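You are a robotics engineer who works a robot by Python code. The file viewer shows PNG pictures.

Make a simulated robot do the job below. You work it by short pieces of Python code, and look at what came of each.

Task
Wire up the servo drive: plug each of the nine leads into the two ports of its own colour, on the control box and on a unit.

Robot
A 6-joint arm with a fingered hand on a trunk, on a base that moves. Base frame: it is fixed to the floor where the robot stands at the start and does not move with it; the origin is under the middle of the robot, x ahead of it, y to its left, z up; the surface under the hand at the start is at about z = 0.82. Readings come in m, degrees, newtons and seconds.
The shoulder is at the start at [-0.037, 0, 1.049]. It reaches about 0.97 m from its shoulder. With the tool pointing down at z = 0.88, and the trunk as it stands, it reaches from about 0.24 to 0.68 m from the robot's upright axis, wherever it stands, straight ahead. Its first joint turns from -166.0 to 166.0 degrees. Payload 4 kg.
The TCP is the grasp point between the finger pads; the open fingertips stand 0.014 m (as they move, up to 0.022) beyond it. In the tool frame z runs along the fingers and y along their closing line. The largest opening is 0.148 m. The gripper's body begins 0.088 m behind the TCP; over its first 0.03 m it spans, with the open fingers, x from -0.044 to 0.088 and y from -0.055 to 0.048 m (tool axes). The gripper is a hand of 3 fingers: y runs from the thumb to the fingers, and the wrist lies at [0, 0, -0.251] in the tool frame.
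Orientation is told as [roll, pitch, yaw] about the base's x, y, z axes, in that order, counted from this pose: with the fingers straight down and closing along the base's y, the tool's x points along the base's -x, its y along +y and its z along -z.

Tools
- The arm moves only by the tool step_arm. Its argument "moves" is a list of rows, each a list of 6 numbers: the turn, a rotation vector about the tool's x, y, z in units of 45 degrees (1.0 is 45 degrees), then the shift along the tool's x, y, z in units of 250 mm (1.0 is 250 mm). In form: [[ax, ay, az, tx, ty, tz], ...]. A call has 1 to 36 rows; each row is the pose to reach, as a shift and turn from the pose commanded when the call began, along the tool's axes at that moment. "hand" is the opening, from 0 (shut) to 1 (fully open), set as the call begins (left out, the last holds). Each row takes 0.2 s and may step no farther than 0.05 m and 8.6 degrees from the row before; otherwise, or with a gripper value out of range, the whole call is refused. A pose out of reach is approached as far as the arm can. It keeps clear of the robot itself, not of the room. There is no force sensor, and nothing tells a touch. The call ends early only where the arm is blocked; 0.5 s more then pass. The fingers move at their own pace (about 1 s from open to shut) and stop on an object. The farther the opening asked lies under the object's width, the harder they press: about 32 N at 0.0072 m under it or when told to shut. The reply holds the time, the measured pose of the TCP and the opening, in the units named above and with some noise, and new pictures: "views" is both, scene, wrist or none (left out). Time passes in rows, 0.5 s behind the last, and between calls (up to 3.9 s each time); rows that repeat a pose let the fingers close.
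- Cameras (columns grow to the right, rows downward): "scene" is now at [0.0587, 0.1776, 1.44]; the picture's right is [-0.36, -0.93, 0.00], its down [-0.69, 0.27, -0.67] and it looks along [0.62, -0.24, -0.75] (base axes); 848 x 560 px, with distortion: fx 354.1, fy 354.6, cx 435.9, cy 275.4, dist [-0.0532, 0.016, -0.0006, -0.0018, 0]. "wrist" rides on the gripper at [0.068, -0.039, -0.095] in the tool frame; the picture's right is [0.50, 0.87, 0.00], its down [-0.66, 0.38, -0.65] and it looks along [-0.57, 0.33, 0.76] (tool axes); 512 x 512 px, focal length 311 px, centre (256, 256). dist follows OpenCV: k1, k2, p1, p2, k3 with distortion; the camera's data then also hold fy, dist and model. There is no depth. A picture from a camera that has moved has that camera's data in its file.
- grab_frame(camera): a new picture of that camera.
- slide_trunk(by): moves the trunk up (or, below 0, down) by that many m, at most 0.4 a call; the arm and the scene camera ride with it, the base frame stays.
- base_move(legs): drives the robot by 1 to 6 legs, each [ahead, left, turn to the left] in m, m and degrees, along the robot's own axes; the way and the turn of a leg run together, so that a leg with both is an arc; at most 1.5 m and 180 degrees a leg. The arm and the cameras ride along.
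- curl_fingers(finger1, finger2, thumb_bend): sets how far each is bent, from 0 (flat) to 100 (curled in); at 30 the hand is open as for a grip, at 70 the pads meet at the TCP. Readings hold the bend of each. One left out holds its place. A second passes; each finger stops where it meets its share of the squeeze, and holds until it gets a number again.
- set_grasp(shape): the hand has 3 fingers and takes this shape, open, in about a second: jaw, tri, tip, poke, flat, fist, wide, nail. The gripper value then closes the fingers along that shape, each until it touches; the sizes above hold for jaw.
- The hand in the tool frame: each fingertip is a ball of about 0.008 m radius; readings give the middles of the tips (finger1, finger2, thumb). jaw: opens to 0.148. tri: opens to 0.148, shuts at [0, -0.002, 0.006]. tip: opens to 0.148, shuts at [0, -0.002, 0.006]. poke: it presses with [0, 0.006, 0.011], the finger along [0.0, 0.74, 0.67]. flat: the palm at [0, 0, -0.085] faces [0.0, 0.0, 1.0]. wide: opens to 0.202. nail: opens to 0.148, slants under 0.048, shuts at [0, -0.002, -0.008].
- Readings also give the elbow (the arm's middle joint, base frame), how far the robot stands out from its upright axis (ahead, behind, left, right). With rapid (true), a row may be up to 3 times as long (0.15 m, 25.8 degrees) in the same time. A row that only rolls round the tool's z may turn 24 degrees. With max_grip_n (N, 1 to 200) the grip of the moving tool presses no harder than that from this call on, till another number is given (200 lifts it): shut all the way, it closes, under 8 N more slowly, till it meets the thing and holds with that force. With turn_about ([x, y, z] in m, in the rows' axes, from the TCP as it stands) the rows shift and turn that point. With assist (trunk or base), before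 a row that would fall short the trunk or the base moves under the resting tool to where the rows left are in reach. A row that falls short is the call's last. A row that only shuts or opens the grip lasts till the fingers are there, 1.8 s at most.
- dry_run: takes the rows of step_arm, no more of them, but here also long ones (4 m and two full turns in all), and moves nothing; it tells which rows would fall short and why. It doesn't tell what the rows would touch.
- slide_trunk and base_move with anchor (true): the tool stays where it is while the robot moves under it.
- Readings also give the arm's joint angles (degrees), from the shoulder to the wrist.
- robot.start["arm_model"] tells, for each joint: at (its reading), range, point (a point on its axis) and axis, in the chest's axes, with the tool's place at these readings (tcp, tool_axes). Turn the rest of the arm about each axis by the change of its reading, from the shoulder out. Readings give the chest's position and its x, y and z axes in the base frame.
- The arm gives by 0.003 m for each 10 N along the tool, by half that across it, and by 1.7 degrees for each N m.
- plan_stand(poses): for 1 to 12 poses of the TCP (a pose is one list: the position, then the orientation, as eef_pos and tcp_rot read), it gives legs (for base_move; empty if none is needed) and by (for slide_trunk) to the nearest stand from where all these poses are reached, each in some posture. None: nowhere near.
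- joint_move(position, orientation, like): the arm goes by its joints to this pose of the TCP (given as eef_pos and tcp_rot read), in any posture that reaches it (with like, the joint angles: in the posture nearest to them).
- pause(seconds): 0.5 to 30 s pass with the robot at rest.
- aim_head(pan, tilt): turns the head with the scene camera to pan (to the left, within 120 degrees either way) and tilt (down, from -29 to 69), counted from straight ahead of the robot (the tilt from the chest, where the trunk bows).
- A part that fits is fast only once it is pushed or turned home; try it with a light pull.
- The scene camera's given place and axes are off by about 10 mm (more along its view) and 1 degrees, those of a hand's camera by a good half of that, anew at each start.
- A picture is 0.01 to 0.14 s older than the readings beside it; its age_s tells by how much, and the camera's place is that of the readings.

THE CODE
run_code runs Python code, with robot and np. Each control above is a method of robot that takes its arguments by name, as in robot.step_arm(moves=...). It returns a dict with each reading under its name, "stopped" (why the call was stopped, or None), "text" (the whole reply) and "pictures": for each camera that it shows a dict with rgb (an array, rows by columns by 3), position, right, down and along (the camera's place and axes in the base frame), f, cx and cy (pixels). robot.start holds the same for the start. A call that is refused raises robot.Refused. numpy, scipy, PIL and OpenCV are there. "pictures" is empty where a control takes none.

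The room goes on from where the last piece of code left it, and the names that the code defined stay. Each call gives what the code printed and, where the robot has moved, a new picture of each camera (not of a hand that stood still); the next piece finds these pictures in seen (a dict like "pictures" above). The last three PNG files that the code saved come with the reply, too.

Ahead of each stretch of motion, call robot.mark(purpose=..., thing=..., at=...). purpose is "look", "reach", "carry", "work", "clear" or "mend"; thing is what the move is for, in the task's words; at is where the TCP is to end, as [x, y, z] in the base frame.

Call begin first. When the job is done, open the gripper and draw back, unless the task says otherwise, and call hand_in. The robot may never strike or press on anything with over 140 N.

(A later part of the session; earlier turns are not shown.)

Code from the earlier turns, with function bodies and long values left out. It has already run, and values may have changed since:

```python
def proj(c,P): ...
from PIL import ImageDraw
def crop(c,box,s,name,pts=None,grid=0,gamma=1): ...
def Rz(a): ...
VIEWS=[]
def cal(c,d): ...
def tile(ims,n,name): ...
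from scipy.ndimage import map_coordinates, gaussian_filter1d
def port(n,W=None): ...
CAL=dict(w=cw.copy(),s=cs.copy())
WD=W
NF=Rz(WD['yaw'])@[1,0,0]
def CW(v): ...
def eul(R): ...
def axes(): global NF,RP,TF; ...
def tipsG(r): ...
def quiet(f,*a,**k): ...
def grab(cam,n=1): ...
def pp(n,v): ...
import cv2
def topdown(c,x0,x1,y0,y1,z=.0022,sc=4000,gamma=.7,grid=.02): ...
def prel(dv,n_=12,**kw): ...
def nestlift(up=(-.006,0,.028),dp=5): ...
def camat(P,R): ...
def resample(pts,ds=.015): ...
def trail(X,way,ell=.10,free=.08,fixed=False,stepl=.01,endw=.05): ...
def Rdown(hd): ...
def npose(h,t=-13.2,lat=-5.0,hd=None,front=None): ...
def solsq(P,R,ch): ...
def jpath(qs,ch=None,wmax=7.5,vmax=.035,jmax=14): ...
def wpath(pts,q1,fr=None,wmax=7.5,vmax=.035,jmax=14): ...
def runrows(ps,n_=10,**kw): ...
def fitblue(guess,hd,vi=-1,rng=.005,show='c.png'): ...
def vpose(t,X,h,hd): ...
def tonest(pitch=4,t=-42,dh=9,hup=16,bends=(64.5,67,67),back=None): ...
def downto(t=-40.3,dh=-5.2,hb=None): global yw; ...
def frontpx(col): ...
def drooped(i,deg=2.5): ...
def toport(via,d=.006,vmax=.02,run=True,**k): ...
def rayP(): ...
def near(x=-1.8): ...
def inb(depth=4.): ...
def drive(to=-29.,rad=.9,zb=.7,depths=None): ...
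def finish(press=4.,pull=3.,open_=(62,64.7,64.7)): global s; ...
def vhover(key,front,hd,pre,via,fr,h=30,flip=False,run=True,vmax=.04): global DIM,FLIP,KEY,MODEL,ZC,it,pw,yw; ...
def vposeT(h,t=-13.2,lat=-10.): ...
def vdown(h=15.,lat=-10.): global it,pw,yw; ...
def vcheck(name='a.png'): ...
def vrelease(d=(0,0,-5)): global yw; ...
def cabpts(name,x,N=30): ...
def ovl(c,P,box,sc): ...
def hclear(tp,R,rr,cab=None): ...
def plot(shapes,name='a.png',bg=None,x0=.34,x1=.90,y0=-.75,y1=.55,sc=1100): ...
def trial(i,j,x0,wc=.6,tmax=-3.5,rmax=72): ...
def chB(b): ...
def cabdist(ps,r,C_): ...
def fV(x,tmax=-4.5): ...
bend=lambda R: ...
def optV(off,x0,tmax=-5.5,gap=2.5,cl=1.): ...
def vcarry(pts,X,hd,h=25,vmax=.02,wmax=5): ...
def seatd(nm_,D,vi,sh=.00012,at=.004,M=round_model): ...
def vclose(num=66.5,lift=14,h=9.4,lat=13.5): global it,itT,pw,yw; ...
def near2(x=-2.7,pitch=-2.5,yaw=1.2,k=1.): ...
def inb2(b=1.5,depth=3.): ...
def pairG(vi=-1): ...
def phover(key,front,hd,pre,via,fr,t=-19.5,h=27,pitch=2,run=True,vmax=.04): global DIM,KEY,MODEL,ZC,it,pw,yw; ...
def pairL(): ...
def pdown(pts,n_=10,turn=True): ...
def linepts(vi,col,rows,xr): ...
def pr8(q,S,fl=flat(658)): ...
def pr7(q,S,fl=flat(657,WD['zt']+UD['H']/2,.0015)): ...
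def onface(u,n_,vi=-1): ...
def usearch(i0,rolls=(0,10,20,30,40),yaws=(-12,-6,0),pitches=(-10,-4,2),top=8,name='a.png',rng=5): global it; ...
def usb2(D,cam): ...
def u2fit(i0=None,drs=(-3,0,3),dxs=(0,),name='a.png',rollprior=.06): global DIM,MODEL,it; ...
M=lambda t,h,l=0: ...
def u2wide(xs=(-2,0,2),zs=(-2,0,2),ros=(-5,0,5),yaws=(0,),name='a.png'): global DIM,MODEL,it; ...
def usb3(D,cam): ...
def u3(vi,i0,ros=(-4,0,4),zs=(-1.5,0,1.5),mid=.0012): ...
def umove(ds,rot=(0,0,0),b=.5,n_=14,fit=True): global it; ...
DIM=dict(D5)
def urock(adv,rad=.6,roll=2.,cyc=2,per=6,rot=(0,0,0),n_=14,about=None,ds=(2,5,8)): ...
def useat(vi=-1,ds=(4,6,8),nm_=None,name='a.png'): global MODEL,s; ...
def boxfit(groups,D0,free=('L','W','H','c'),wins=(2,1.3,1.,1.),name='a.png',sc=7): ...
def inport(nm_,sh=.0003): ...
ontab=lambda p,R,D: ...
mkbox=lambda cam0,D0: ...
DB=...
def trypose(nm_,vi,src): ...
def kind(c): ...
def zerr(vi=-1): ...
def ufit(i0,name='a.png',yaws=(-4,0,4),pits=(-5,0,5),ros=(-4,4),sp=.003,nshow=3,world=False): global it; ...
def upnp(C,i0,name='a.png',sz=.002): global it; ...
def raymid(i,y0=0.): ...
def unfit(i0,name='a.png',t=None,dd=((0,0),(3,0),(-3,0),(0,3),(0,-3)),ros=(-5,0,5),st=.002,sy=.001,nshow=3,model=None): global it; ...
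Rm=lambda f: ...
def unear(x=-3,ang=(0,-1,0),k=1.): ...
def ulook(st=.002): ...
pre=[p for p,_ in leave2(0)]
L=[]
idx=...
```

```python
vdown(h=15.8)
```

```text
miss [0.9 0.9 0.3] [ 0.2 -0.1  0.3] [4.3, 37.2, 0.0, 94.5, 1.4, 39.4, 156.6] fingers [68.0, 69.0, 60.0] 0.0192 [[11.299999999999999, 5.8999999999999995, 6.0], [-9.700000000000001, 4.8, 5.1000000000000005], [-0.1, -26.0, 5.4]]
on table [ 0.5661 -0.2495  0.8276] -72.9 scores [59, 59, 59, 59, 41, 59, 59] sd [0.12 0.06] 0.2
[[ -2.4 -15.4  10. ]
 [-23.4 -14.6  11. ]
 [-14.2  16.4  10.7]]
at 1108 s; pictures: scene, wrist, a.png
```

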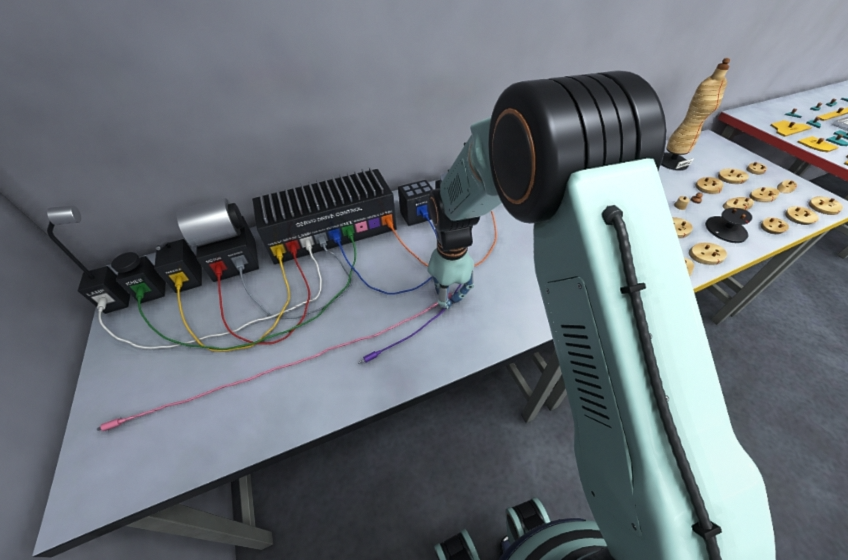

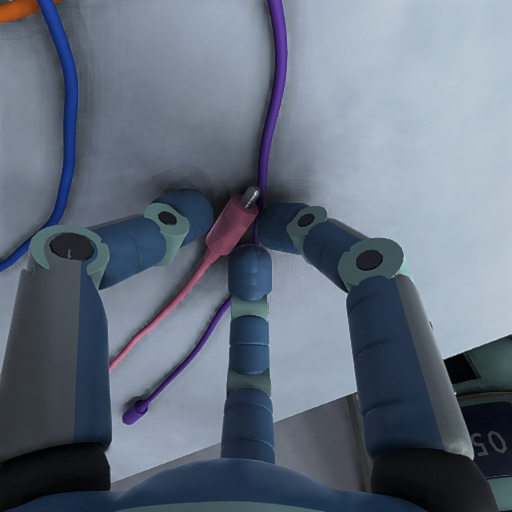

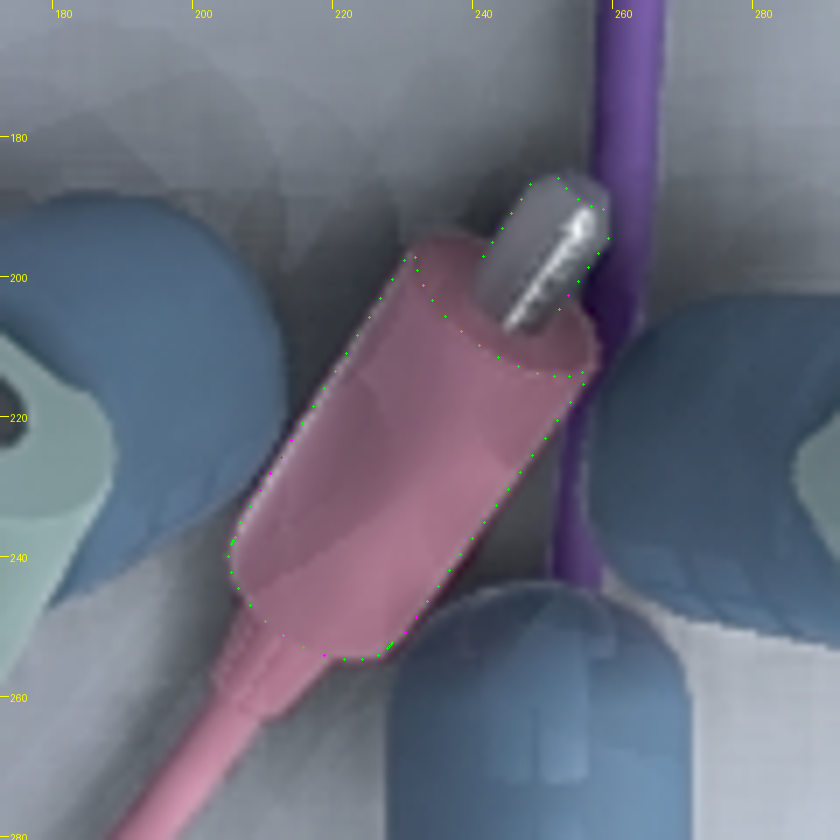

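```python
vclose(lat=14.,h=9.6)
```

```text
locate 725 {} [0. 0. 0.] [0. 0. 0.] None
bend [68.0, 69.0, 65.0] tips [[9.2, -0.1, 13.8], [-1.2, -10.4, 0.2], [-0.9, 16.3, -4.4]] lag [0.2 0.  0. ]
found [ 0.5629 -0.2498  0.8275] -73.7 off guess [-1.8  0.1] -0.8 scores [27, 34, 34, 34, 25] med 0.18
[[ -2.7 -12.2  10. ]
 [-22.6 -13.   11.4]
 [-13.2  12.2   8.6]] [[0.0101, 0.006, 0.006], [-0.0098, 0.0063, 0.0047], [0.0003, -0.0186, 0.0075]]
gap 24.8
moved [ 1.4 -1.5 13.6] asked [ 0  0 14] h [23.6 22.  23.6]
34 0.18 axis [[561.1, -252.6, 21.9], [555.3, -235.7, 20.0], [549.9, -219.7, 18.2]] [ -0.2  -6.2 -71.2] tips h [23.6 22.  23.6]
34 0.19 axis [[561.1, -252.6, 21.9], [555.3, -235.7, 20.0], [549.9, -219.7, 18.1]] [  0.1  -6.2 -71.2] tips h [23.6 22.  23.6]
726 G [ 9.4 11.3 11. ] [-43.4 -50.8  54. ] n 42 sc 34 med 0.18 f1,f2,th in plug [[-3.8, -11.7, 2.0], [-25.4, -11.5, 2.7], [-13.8, 11.3, 3.2]]
[68.0, 67.0, 66.0] [[0.0101, 0.0066, 0.006], [-0.0114, 0.0068, 0.0077], [-0.0003, -0.0161, 0.0061]]
at 1110 s; pictures: scene, wrist, b.png, a.png
```

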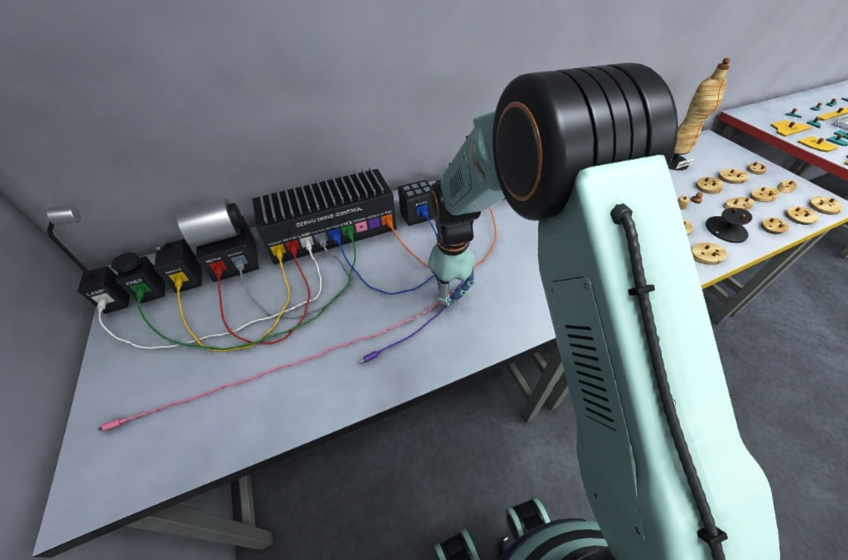

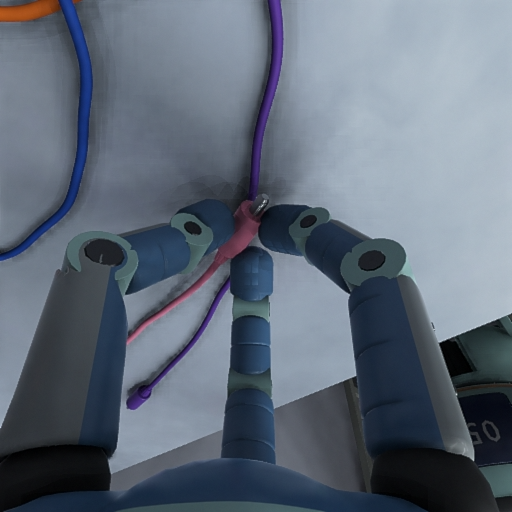

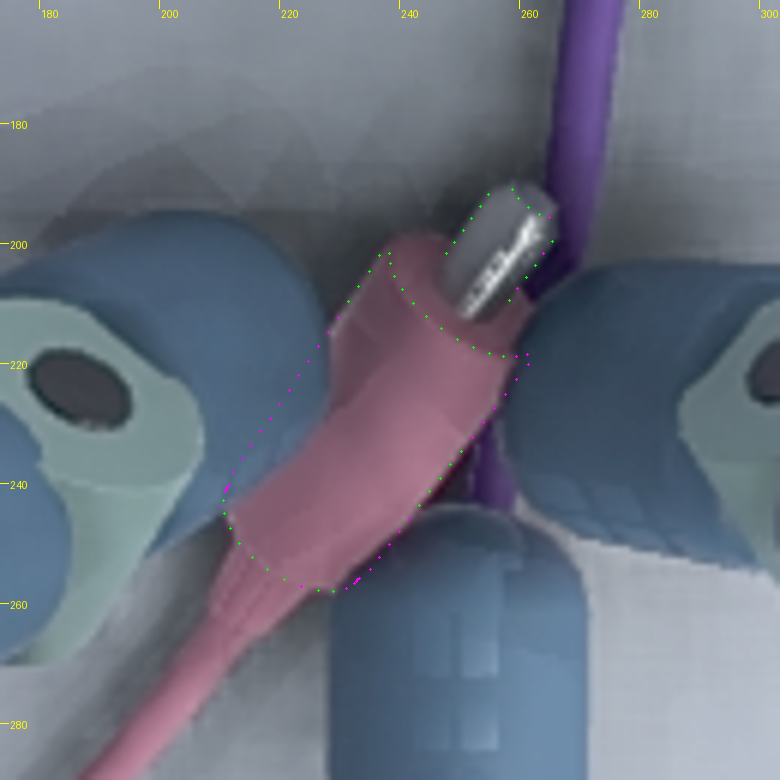

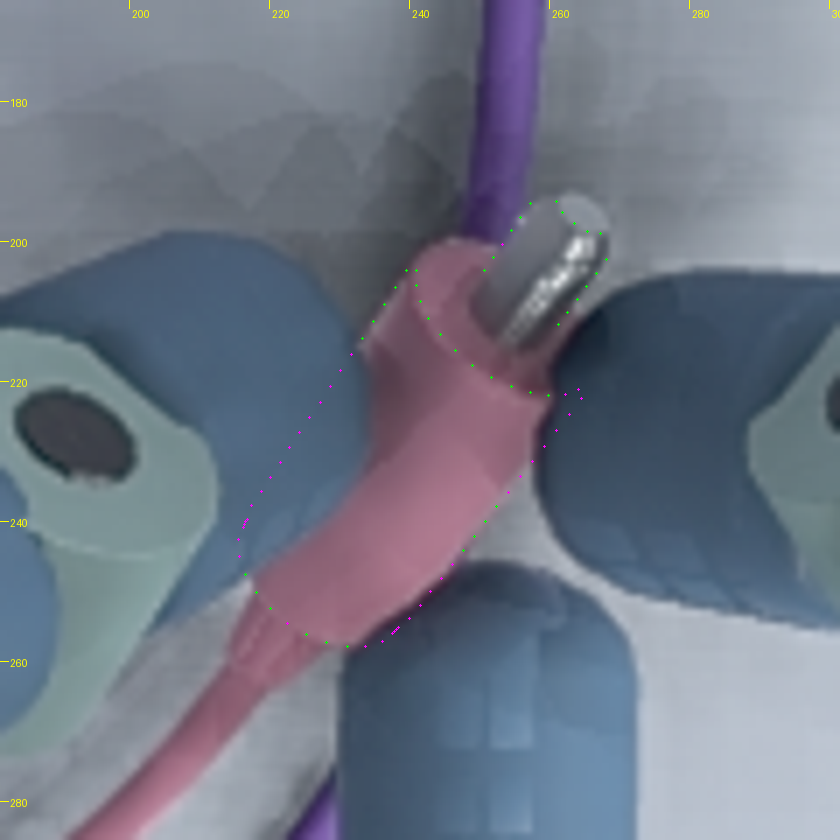

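```python
cs=cal(grab('scene',14),CAL['s']);topdown(cs,.50,.86,-.40,.0,z=.003,sc=2600,grid=.02).save('a.png')
pts=np.array([(.557,-.238),(.546,-.19),(.538,-.13),(.527,-.07),(.526,0),(.522,.07),(.519,.14),(.516,.25),(.512,.35),(.508,.45)])
X=resample(pts)
for way in ([(.61,-.235),(.678,-.236)],[(.62,-.215),(.685,-.228)],[(.62,-.25),(.672,-.245)]):
    o=trail(X,way,ell=.11,free=.07);print(way,[round(a,1) for a,_ in o])
o=trail(X,[(.61,-.235),(.678,-.236)],ell=.11,free=.07);plot([X]+[x for _,x in o],'b.png',bg=cs,x0=.42,x1=.90,y0=-.45,y1=.14,sc=1600)
```

```text
[(0.61, -0.235), (0.678, -0.236)] [np.float64(-65.5), np.float64(-56.5)]
[(0.62, -0.215), (0.685, -0.228)] [np.float64(-51.0), np.float64(-57.0)]
[(0.62, -0.25), (0.672, -0.245)] [np.float64(-66.5), np.float64(-56.6)]
at 1110 s; pictures: a.png, b.png
```

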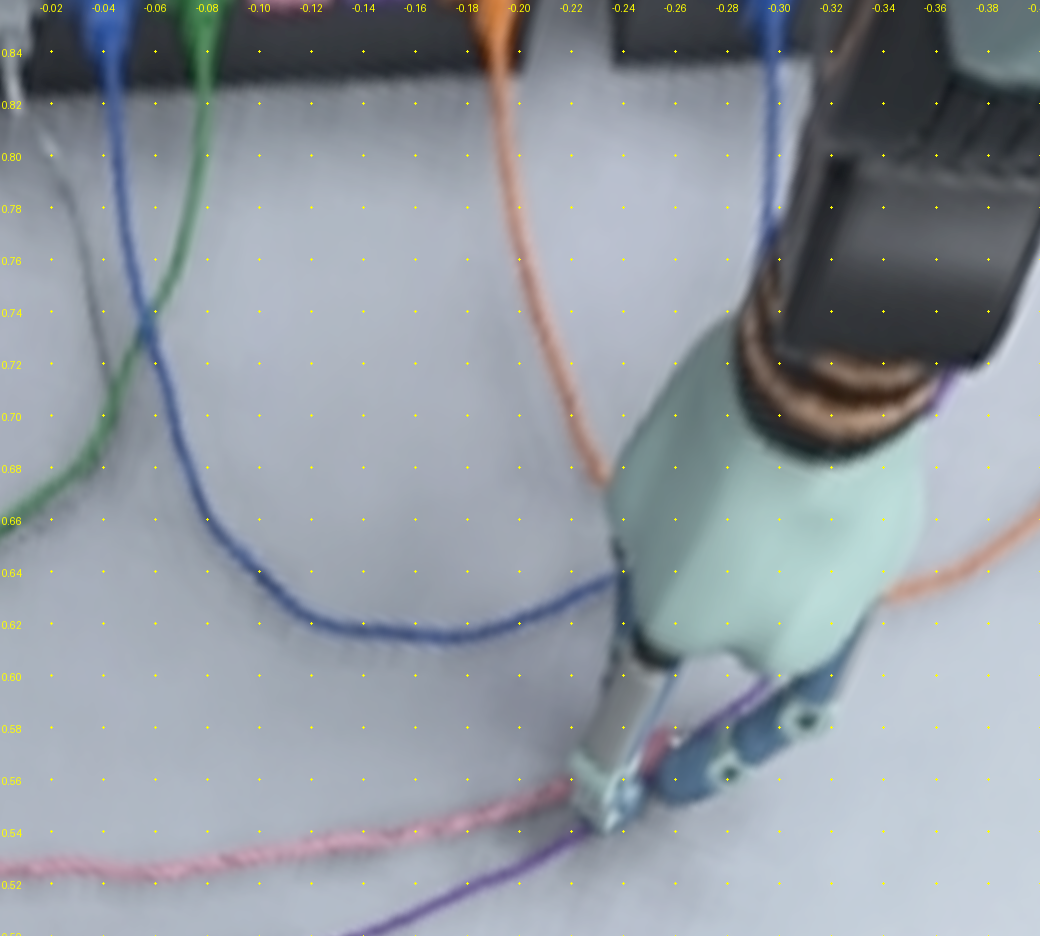

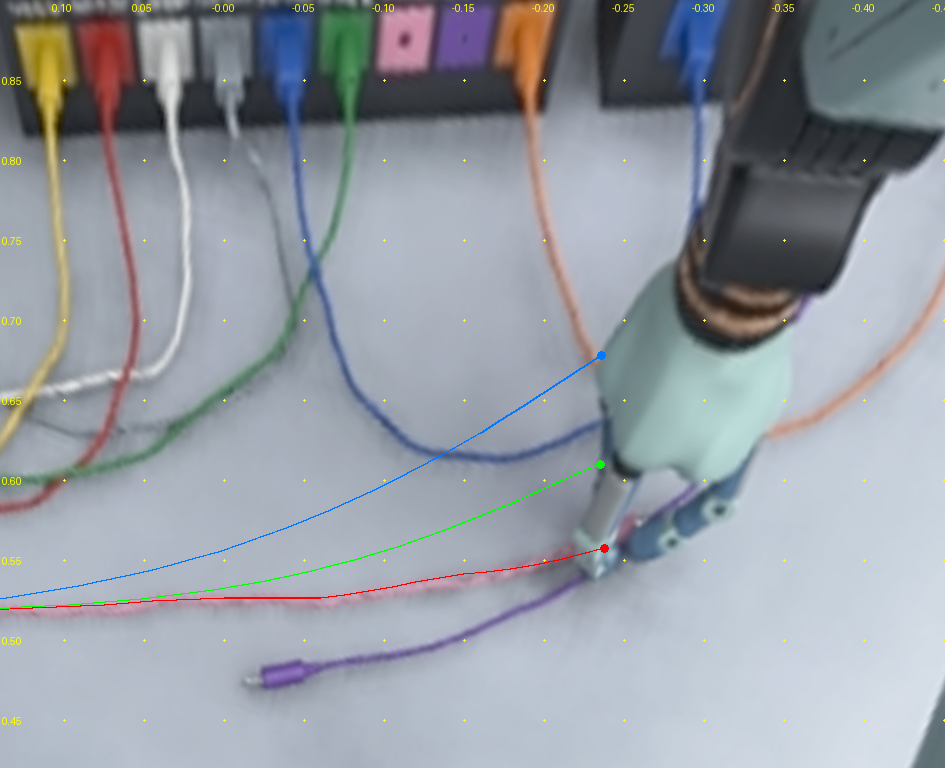

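```python
vcarry([(.585,-.236,36,-69),(.635,-.235,44,-63),(.675,-.234,40,-57)],(.682,-.234),-56,h=21)
topdown(CW(VIEWS[-1]),.62,.74,-.30,-.16,z=.003,sc=6500,grid=.01).save('b.png')
```

```text
clearance mm: {}
10 rows; q min [  3.  36.  57.   1.  41. 143.] max [  4.  54.  94.   1.  61. 156.] err 0.0
locate 727 {} [0. 0. 0.] [0. 0. 0.] None
miss mm [0.6 0.2 0.2] deg [-0.2  0.  -0.3] lag [0.6 0.2 0.2] bend [68.0, 67.0, 66.0] tips [[9.4, -0.7, 14.1], [0.7, -11.6, -2.4], [-1.6, 13.8, -3.1]]
36 0.14 axis [[691.2, -245.6, 23.8], [681.0, -231.0, 21.3], [671.4, -217.1, 18.9]] [ -0.6  -8.2 -55.2] tips h [24.5 22.8 24.3]
36 0.14 axis [[691.1, -245.6, 23.7], [681.0, -230.9, 21.2], [671.3, -217.1, 18.8]] [ -0.6  -8.1 -55.2] tips h [24.5 22.8 24.3]
727 G [ 8.8 12.  11.9] [-45.  -51.9  56. ] n 45 sc 36 med 0.14 f1,f2,th in plug [[-4.5, -12.0, 1.2], [-26.1, -11.8, 2.5], [-14.5, 10.9, 2.6]]
[68.0, 67.0, 66.0] [[0.0101, 0.0066, 0.006], [-0.0114, 0.0068, 0.0077], [-0.0003, -0.0161, 0.0061]]
at 1112 s; pictures: scene, wrist, a.png, b.png
```

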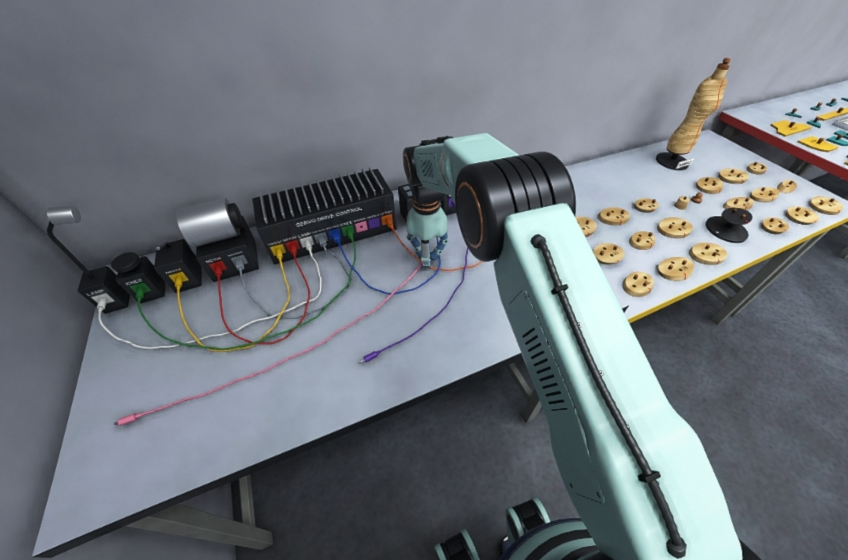

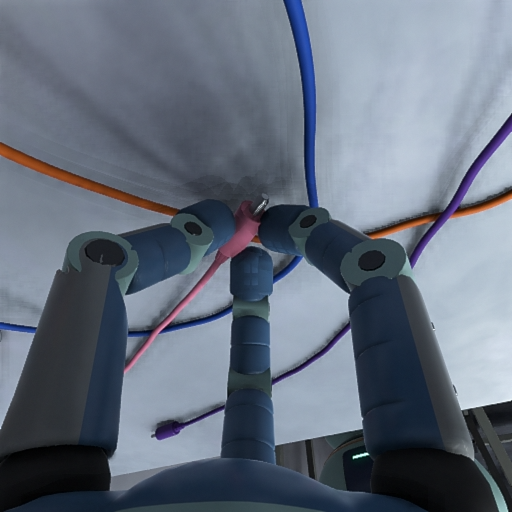

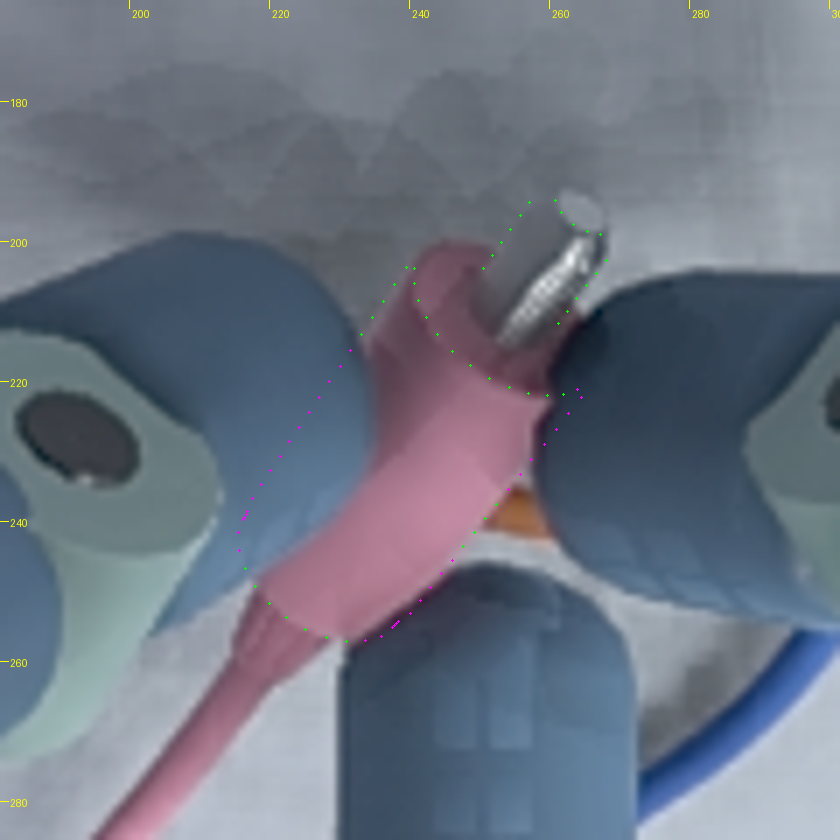

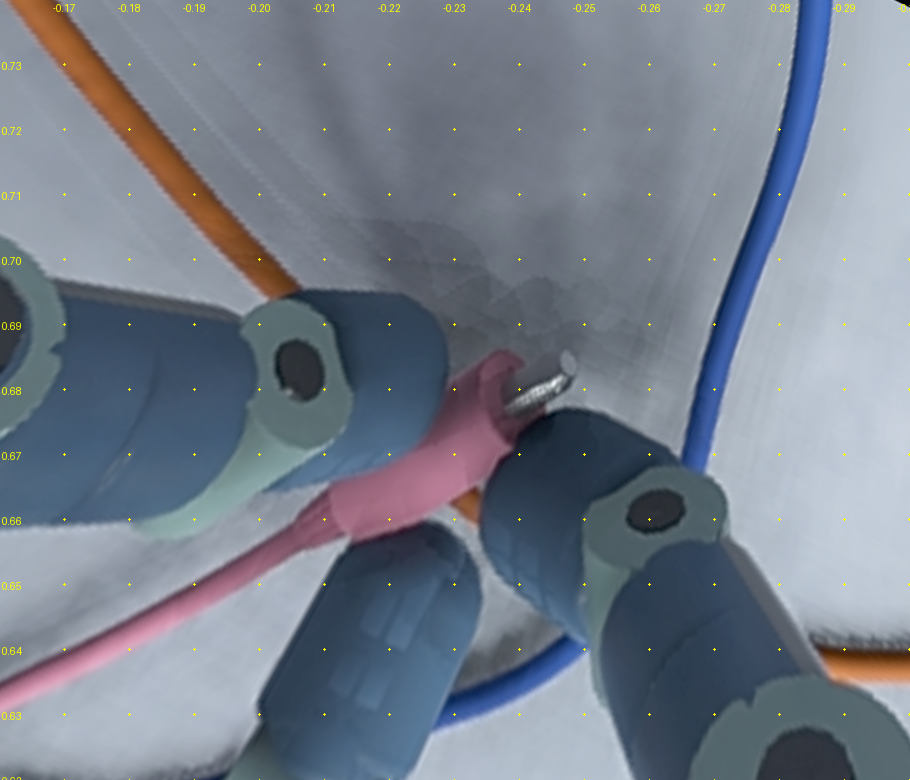

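```python
def colmask(c,col):
    im=cv2.GaussianBlur(c['rgb'].astype('f4'),(0,0),.6);r,g,b=im[...,0],im[...,1],im[...,2]
    return {'orange':np.clip((r-b)/(r+b+10)-.08,0,1)*(g>b*1.02),'blue':np.clip((b-r)/(r+b+10)-.3,0,1),'green':np.clip((g-r)/(g+r+10)-.15,0,1)*(g>b),'pink':np.clip((r-g)/(r+g+10)-.05,0,1)*(b>g)*(r>b)}[col]
def tri_cable(cams,col,pts,hs=np.arange(0,.04,.001),half=.025):
    """pts: (x,y,heading); across the cable at each, the height where the cameras agree"""
    M=[colmask(c,col) for c in cams]
    for x,y,a in pts:
        s=np.arange(-half,half,.0003);nn=Rz(a)[:,1];B=[]
        for h in hs:
            P=np.array([x,y,WD['zt']+h])+s[:,None]*nn;m=[]
            for c,k in zip(cams,M):
                U=np.array([proj(c,p) for p in P]);w=map_coordinates(k,[U[:,1],U[:,0]],order=1);w=w*(w>w.max()*.4);m.append((s@w)/w.sum() if w.max()>.04 else np.nan)
            B.append(m)
        B=np.array(B);sp=np.nanstd(B,1)+1e3*(np.isfinite(B).sum(1)<2);j=np.argmin(sp);print((np.array([x,y,0])+np.nanmean(B[j])*nn)[:2].round(4),'h',round(hs[j]*1000),(B[j]*1000).round(1))
cs2=cal(grab('scene',14),CAL['s'])
tri_cable([CW(VIEWS[-1]),cs],'orange',[(.74,-.2,14),(.72,-.207,16),(.705,-.214,20),(.695,-.218,22),(.685,-.222,25),(.67,-.23,30)])
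topdown(cs2,.60,.80,-.32,-.12,z=.003,sc=4000,grid=.02).save('a.png')
```

```text
[ 0.7381 -0.1924] h 31 [7.5 8.1]
[ 0.7185 -0.2017] h 23 [5.6 5.5]
[ 0.7037 -0.2103] h 18 [3.9 3.9]
[ 0.697 -0.223] h 0 [ nan -5.4]
[ 0.6876 -0.2275] h 0 [nan -6.]
numpy/lib/_nanfunctions_impl.py:2015: RuntimeWarning: Degrees of freedom <= 0 for slice.
  var = nanvar(a, axis=axis, dtype=dtype, out=out, ddof=ddof,
code863:15: RuntimeWarning: Mean of empty slice
  B=np.array(B);sp=np.nanstd(B,1)+1e3*(np.isfinite(B).sum(1)<2);j=np.argmin(sp);print((np.array([x,y,0])+np.nanmean(B[j])*nn)[:2].round(4),'h',round(hs[j]*1000),(B[j]*1000).round(1))
[nan nan] h 0 [nan nan]
at 1112 s; pictures: a.png
```

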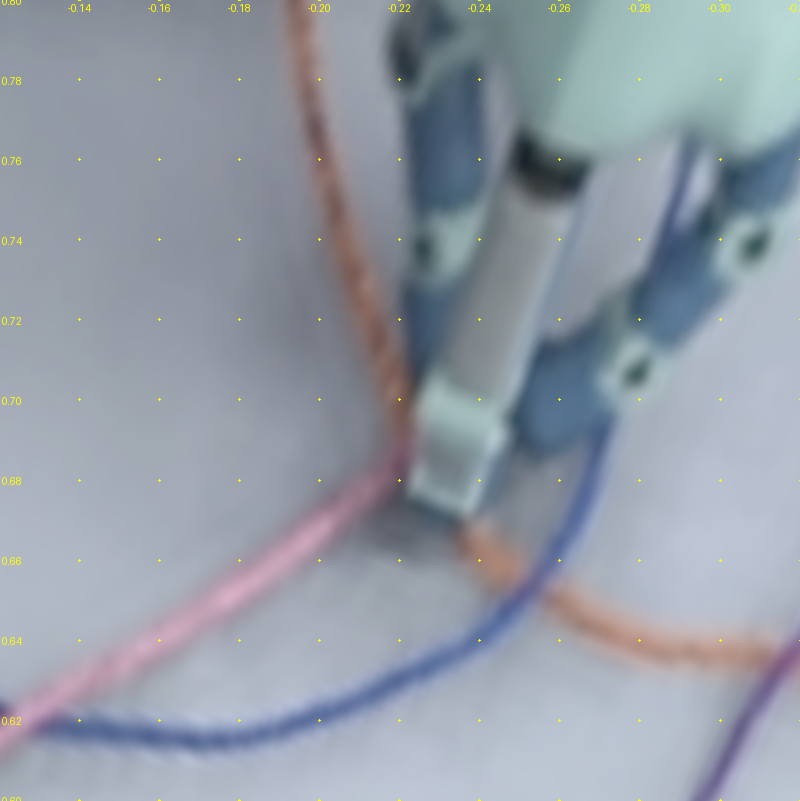

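```python
vrelease((-6,-7.9,-8.8));topdown(CW(VIEWS[-1]),.62,.74,-.30,-.16,z=.003,sc=6500,grid=.01).save('b.png')
```

```text
moved [-6.8 -6.5 -8. ] asked [-6.  -7.9 -8.8] h [16.5 19.1 16.3]
locate 729 {} [0. 0. 0.] [0. 0. 0.] None
bend [66.0, 66.0, 61.0] tips [[11.6, -0.3, 17.0], [-1.2, -13.6, -3.1], [-4.4, 21.9, -6.6]] lag [0.8 1.4 0.7]
63 0.09 axis [[682.8, -244.7, 13.4], [673.1, -229.5, 13.2], [663.9, -215.2, 13.0]] [ -0.3  -0.6 -57.3] tips h [16.2 15.9 16.7]
63 0.09 axis [[682.7, -244.6, 13.2], [673.0, -229.4, 13.0], [663.8, -215.1, 12.9]] [ -0.4  -0.5 -57.4] tips h [16.2 15.9 16.7]
62 0.09 axis [[682.7, -244.6, 13.2], [673.0, -229.4, 13.1], [663.8, -215.1, 12.9]] [  0.3  -0.5 -57.4] tips h [16.2 15.9 16.7]
729 G [11.3 12.8 11.3] [-37.4 -47.4  45.9] n 69 sc 63 med 0.09 f1,f2,th in plug [[-2.0, -13.8, 2.8], [-29.3, -13.9, 2.7], [-16.2, 19.4, 3.6]]
at 1115 s; pictures: scene, wrist, a.png, b.png
```

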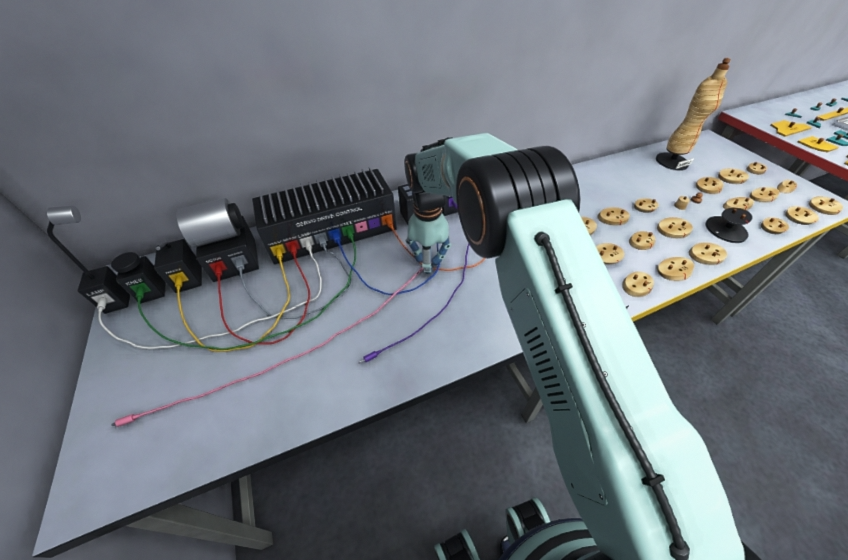

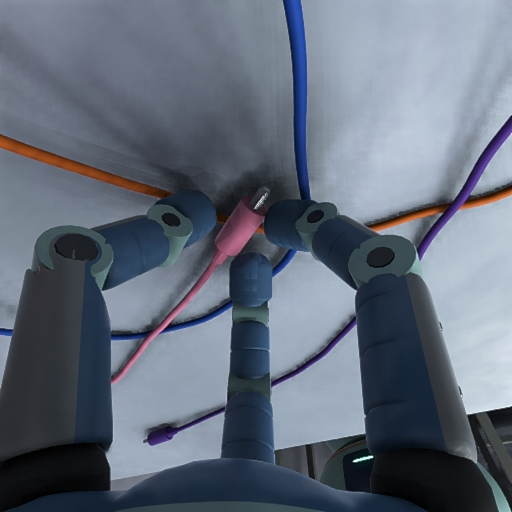

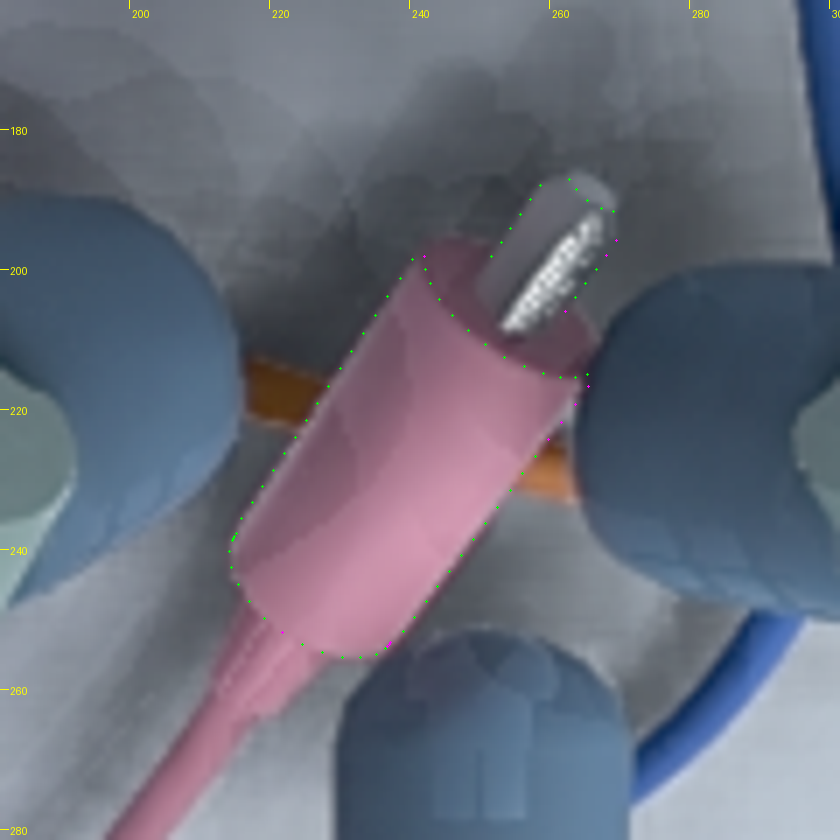

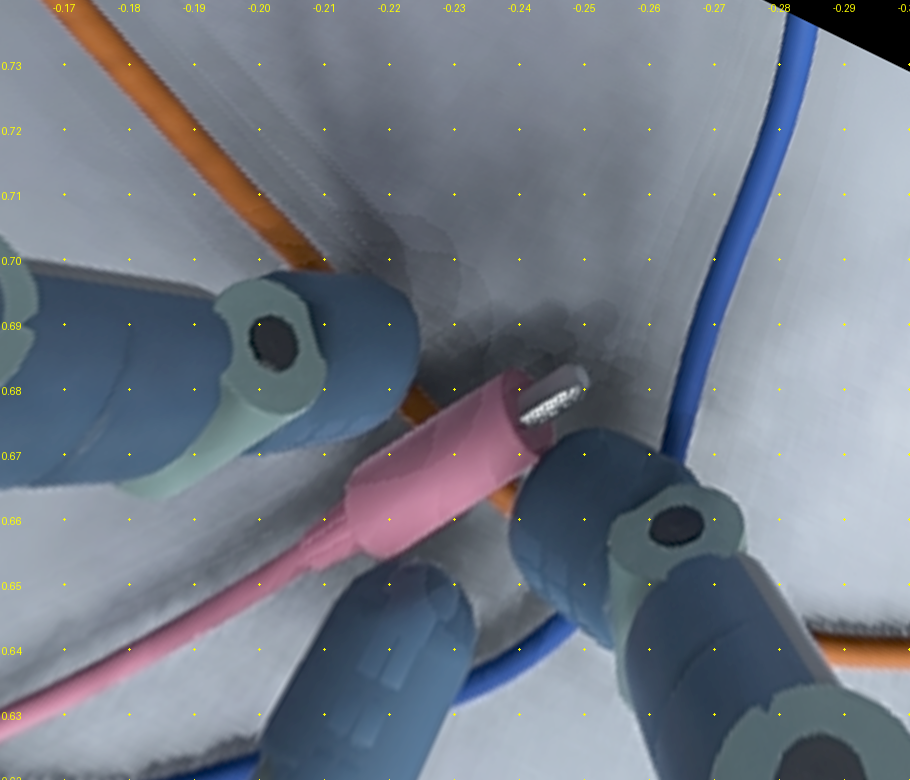

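```python
tonest(pitch=3,t=-42,dh=9);topdown(CW(VIEWS[-1]),.60,.72,-.30,-.16,z=.003,sc=6500,grid=.01).save('b.png')
```

```text
16 rows; q min [-18.  35.  62.   1. -59.  23.] max [  7.  52. 105.  93.  57. 142.]
clearance mm: {'table': (7.9, 'thdip', 15)}
miss [-3.2 -1.7 -0.2] [0.2 0.2 0.4] [-17.6, 51.6, 0.0, 88.5, 92.9, -58.8, 23.2] fingers [66.0, 66.0, 61.0] 0.0202 [[12.8, 8.5, 6.1000000000000005], [-13.799999999999999, 7.7, 6.5], [-0.1, -25.3, 5.7]]
locate 731 {} [0. 0. 0.] [0. 0. 0.] None
bend [64.0, 67.0, 67.0] tips [[12.4, 0.3, 20.4], [-1.0, -12.2, -1.7], [-1.4, 12.0, -2.2]] lag [-3.6 -1.6  0. ]
55 0.12 axis [[678.9, -242.9, 11.1], [669.9, -227.3, 12.5], [661.5, -212.6, 13.9]] [ -0.2   4.5 -60.2] tips h [44.4 21.7 21.2]
53 0.11 axis [[678.8, -242.3, 11.6], [669.6, -226.8, 12.5], [660.9, -212.3, 13.4]] [ -0.4   2.9 -59.1] tips h [44.4 21.7 21.2]
52 0.18 axis [[678.8, -241.4, 12.4], [669.3, -226.1, 12.7], [660.4, -211.7, 13.1]] [ -0.3   1.2 -58.2] tips h [44.4 21.7 21.2]
731 G [ 37.4   1.3 -14.3] [-0.5  7.3 -3.2] n 65 sc 55 med 0.12 f1,f2,th in plug [[-29.2, -2.7, 31.2], [-38.9, -15.7, 7.5], [-40.6, 8.4, 7.0]]
at 1119 s; pictures: scene, wrist, a.png, b.png
```

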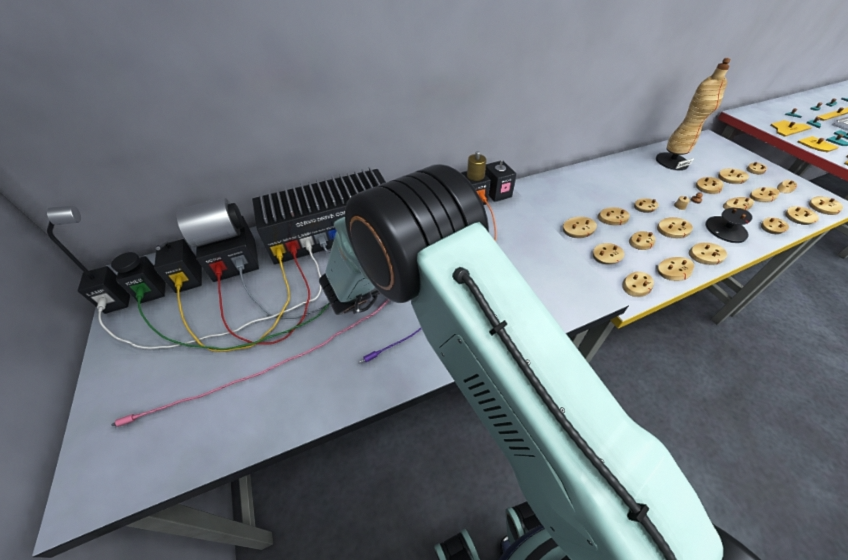

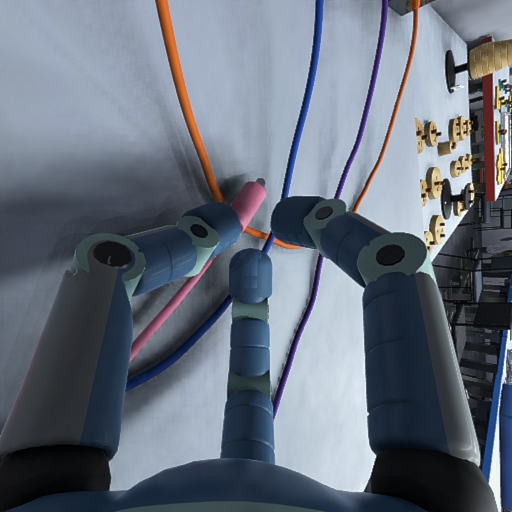

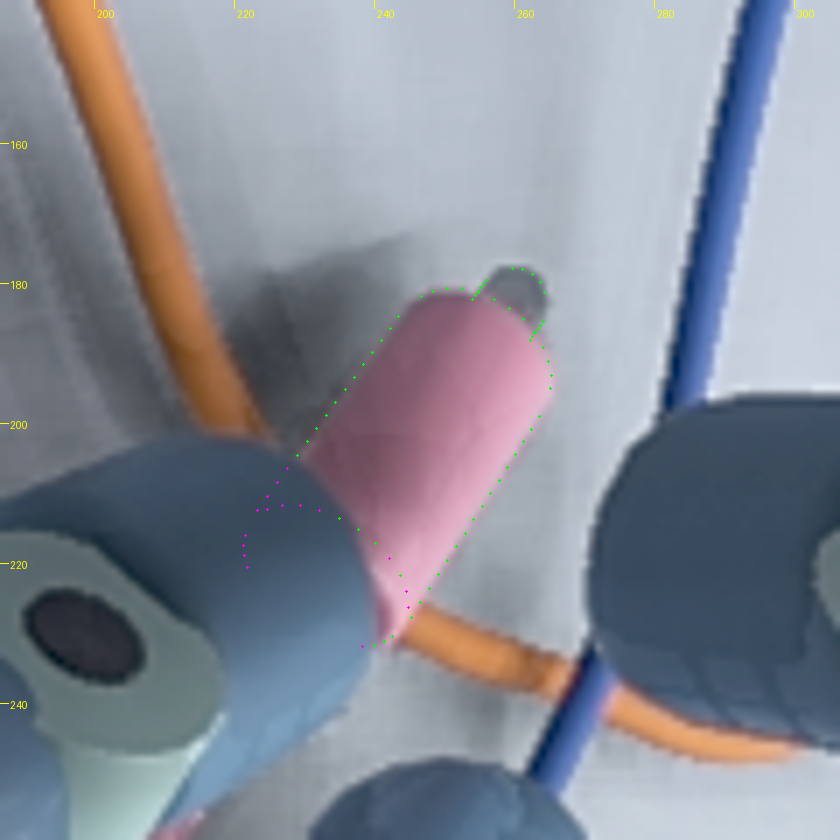

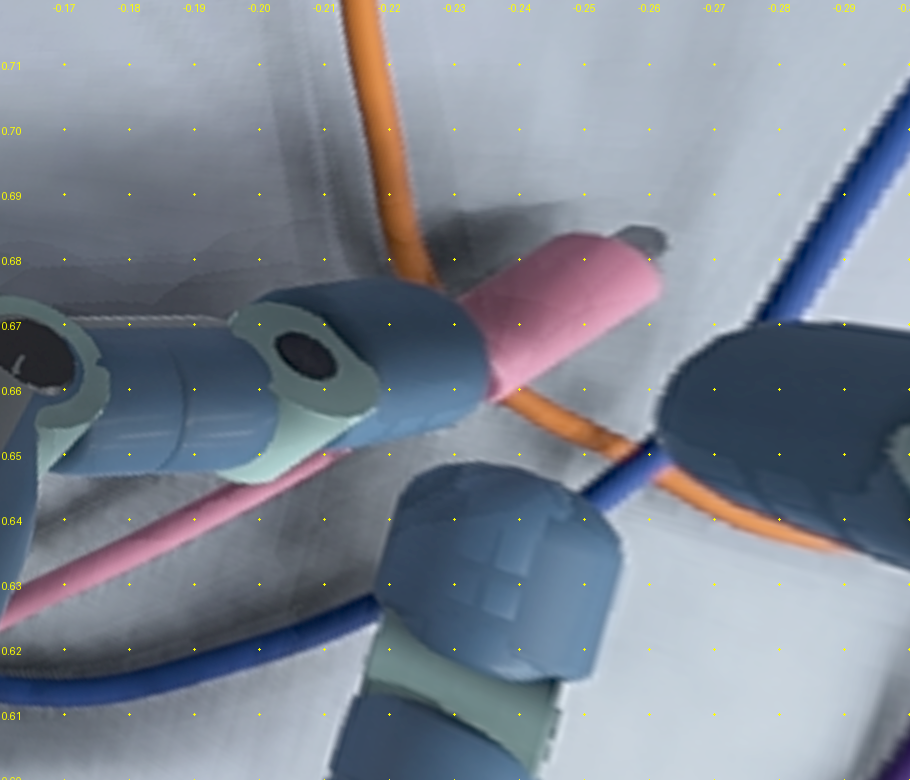

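```python
downto(t=-40.5,dh=-3.8,hb=12)
```

```text
moved [ -2.1   6.7 -12.4] asked [ -1.5   3.5 -11.2] h [32.   9.8  8.8]
45 0.15 axis [[679.6, -239.5, 12.0], [670.4, -224.1, 12.6], [661.7, -209.5, 13.1]] [  0.    1.7 -59.2] tips h [32.   9.8  8.8]
45 0.13 axis [[679.6, -239.8, 11.8], [670.4, -224.3, 12.3], [661.7, -209.7, 12.8]] [ -0.2   1.5 -59.2] tips h [32.   9.8  8.8]
732 G [37.4 -3.  -0.9] [-0.2  4.5 -2.2] n 57 sc 45 med 0.15 f1,f2,th in plug [[-26.7, 2.3, 19.2], [-37.6, -9.5, -3.3], [-39.2, 13.5, -4.4]]
at 1120 s; pictures: scene, wrist, a.png
```

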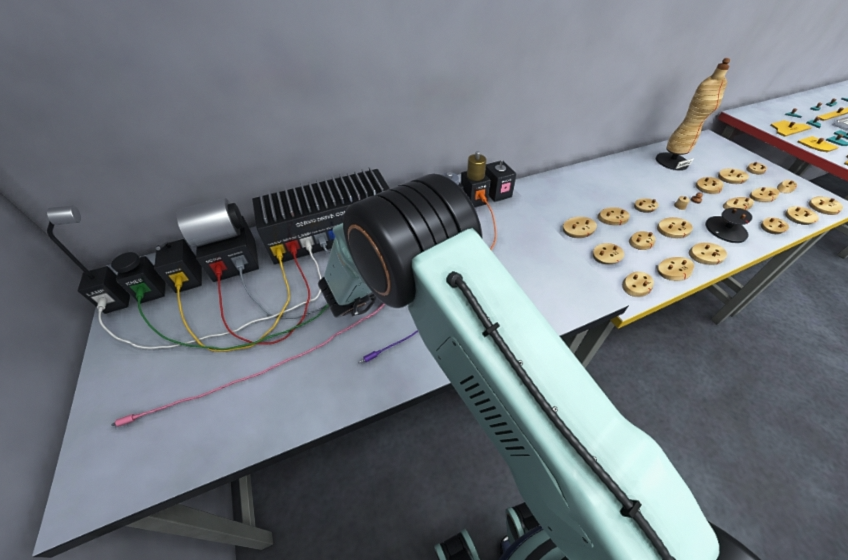

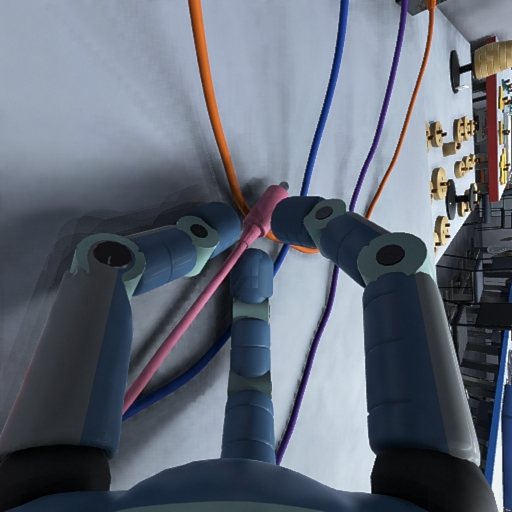

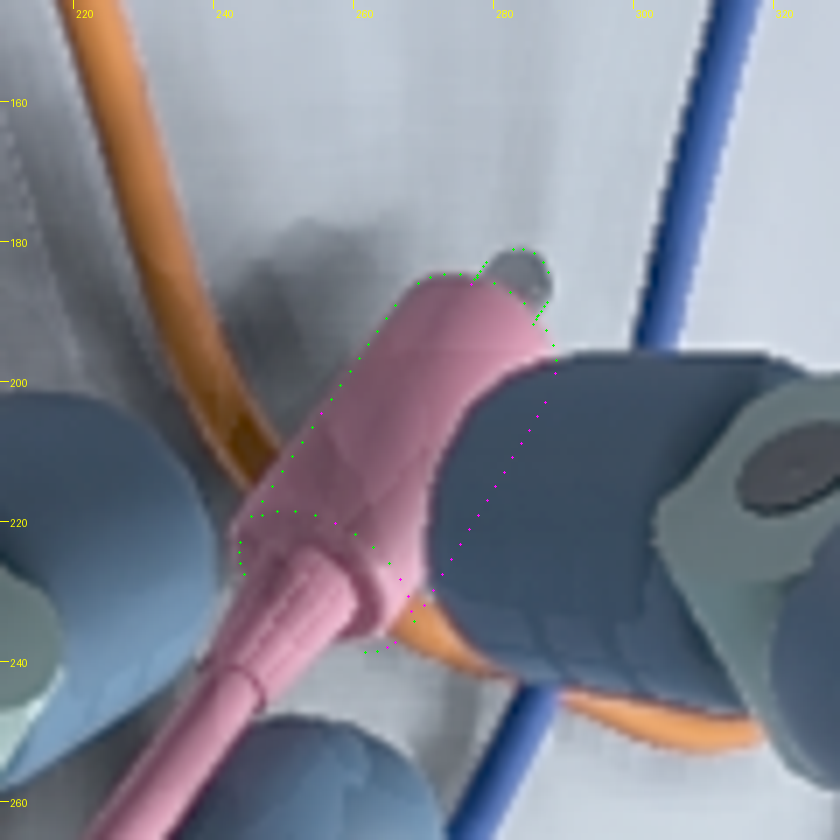

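```python
prel([(-1.1,-1,.2),(-1.9,-1.6,.3)],n_=2);n='Upink';ACTIVE=[n];nestlift(up=(-.002,0,.028),dp=5);r=VIEWS[-1]['r'];print(r['bend'],tipsG(r).tolist(),r['joint angles'])
```

```text
moved [ 0.1 -1.9  1.1] asked [-1.9 -1.6  0.3] h [33.1 10.6 10. ]
locate 734 {} [0. 0. 0.] [0. 0. 0.] None
bend [69.0, 69.0, 70.0] tips [[8.2, 1.0, 11.0], [1.0, -9.0, 0.3], [2.0, 7.7, -0.6]] lag [ 3.3  0.2 -0.4]
clearance mm: {'table': (5.5, 'thdip', 0)}
5 rows; q min [-19.  52.  87.  90. -64.  23.] max [-18.  53.  89.  93. -59.  25.] err 0.0
locate 735 {} [0. 0. 0.] [0. 0. 0.] None
miss mm [-0.2  1.   0.1] deg [0.  0.3 0. ] lag [-0.2  1.   0.1] bend [69.0, 69.0, 70.0] tips [[8.2, 1.0, 11.0], [1.9, -8.3, -0.4], [2.0, 7.7, -0.6]]
[69.0, 69.0, 70.0] [[8.2, 1.0, 11.0], [1.9, -8.3, -0.4], [2.0, 7.7, -0.6]] [-19.1, 51.8, 0.0, 88.5, 90.5, -63.6, 24.9]
at 1123 s; pictures: scene, wrist, b.png, a.png
```

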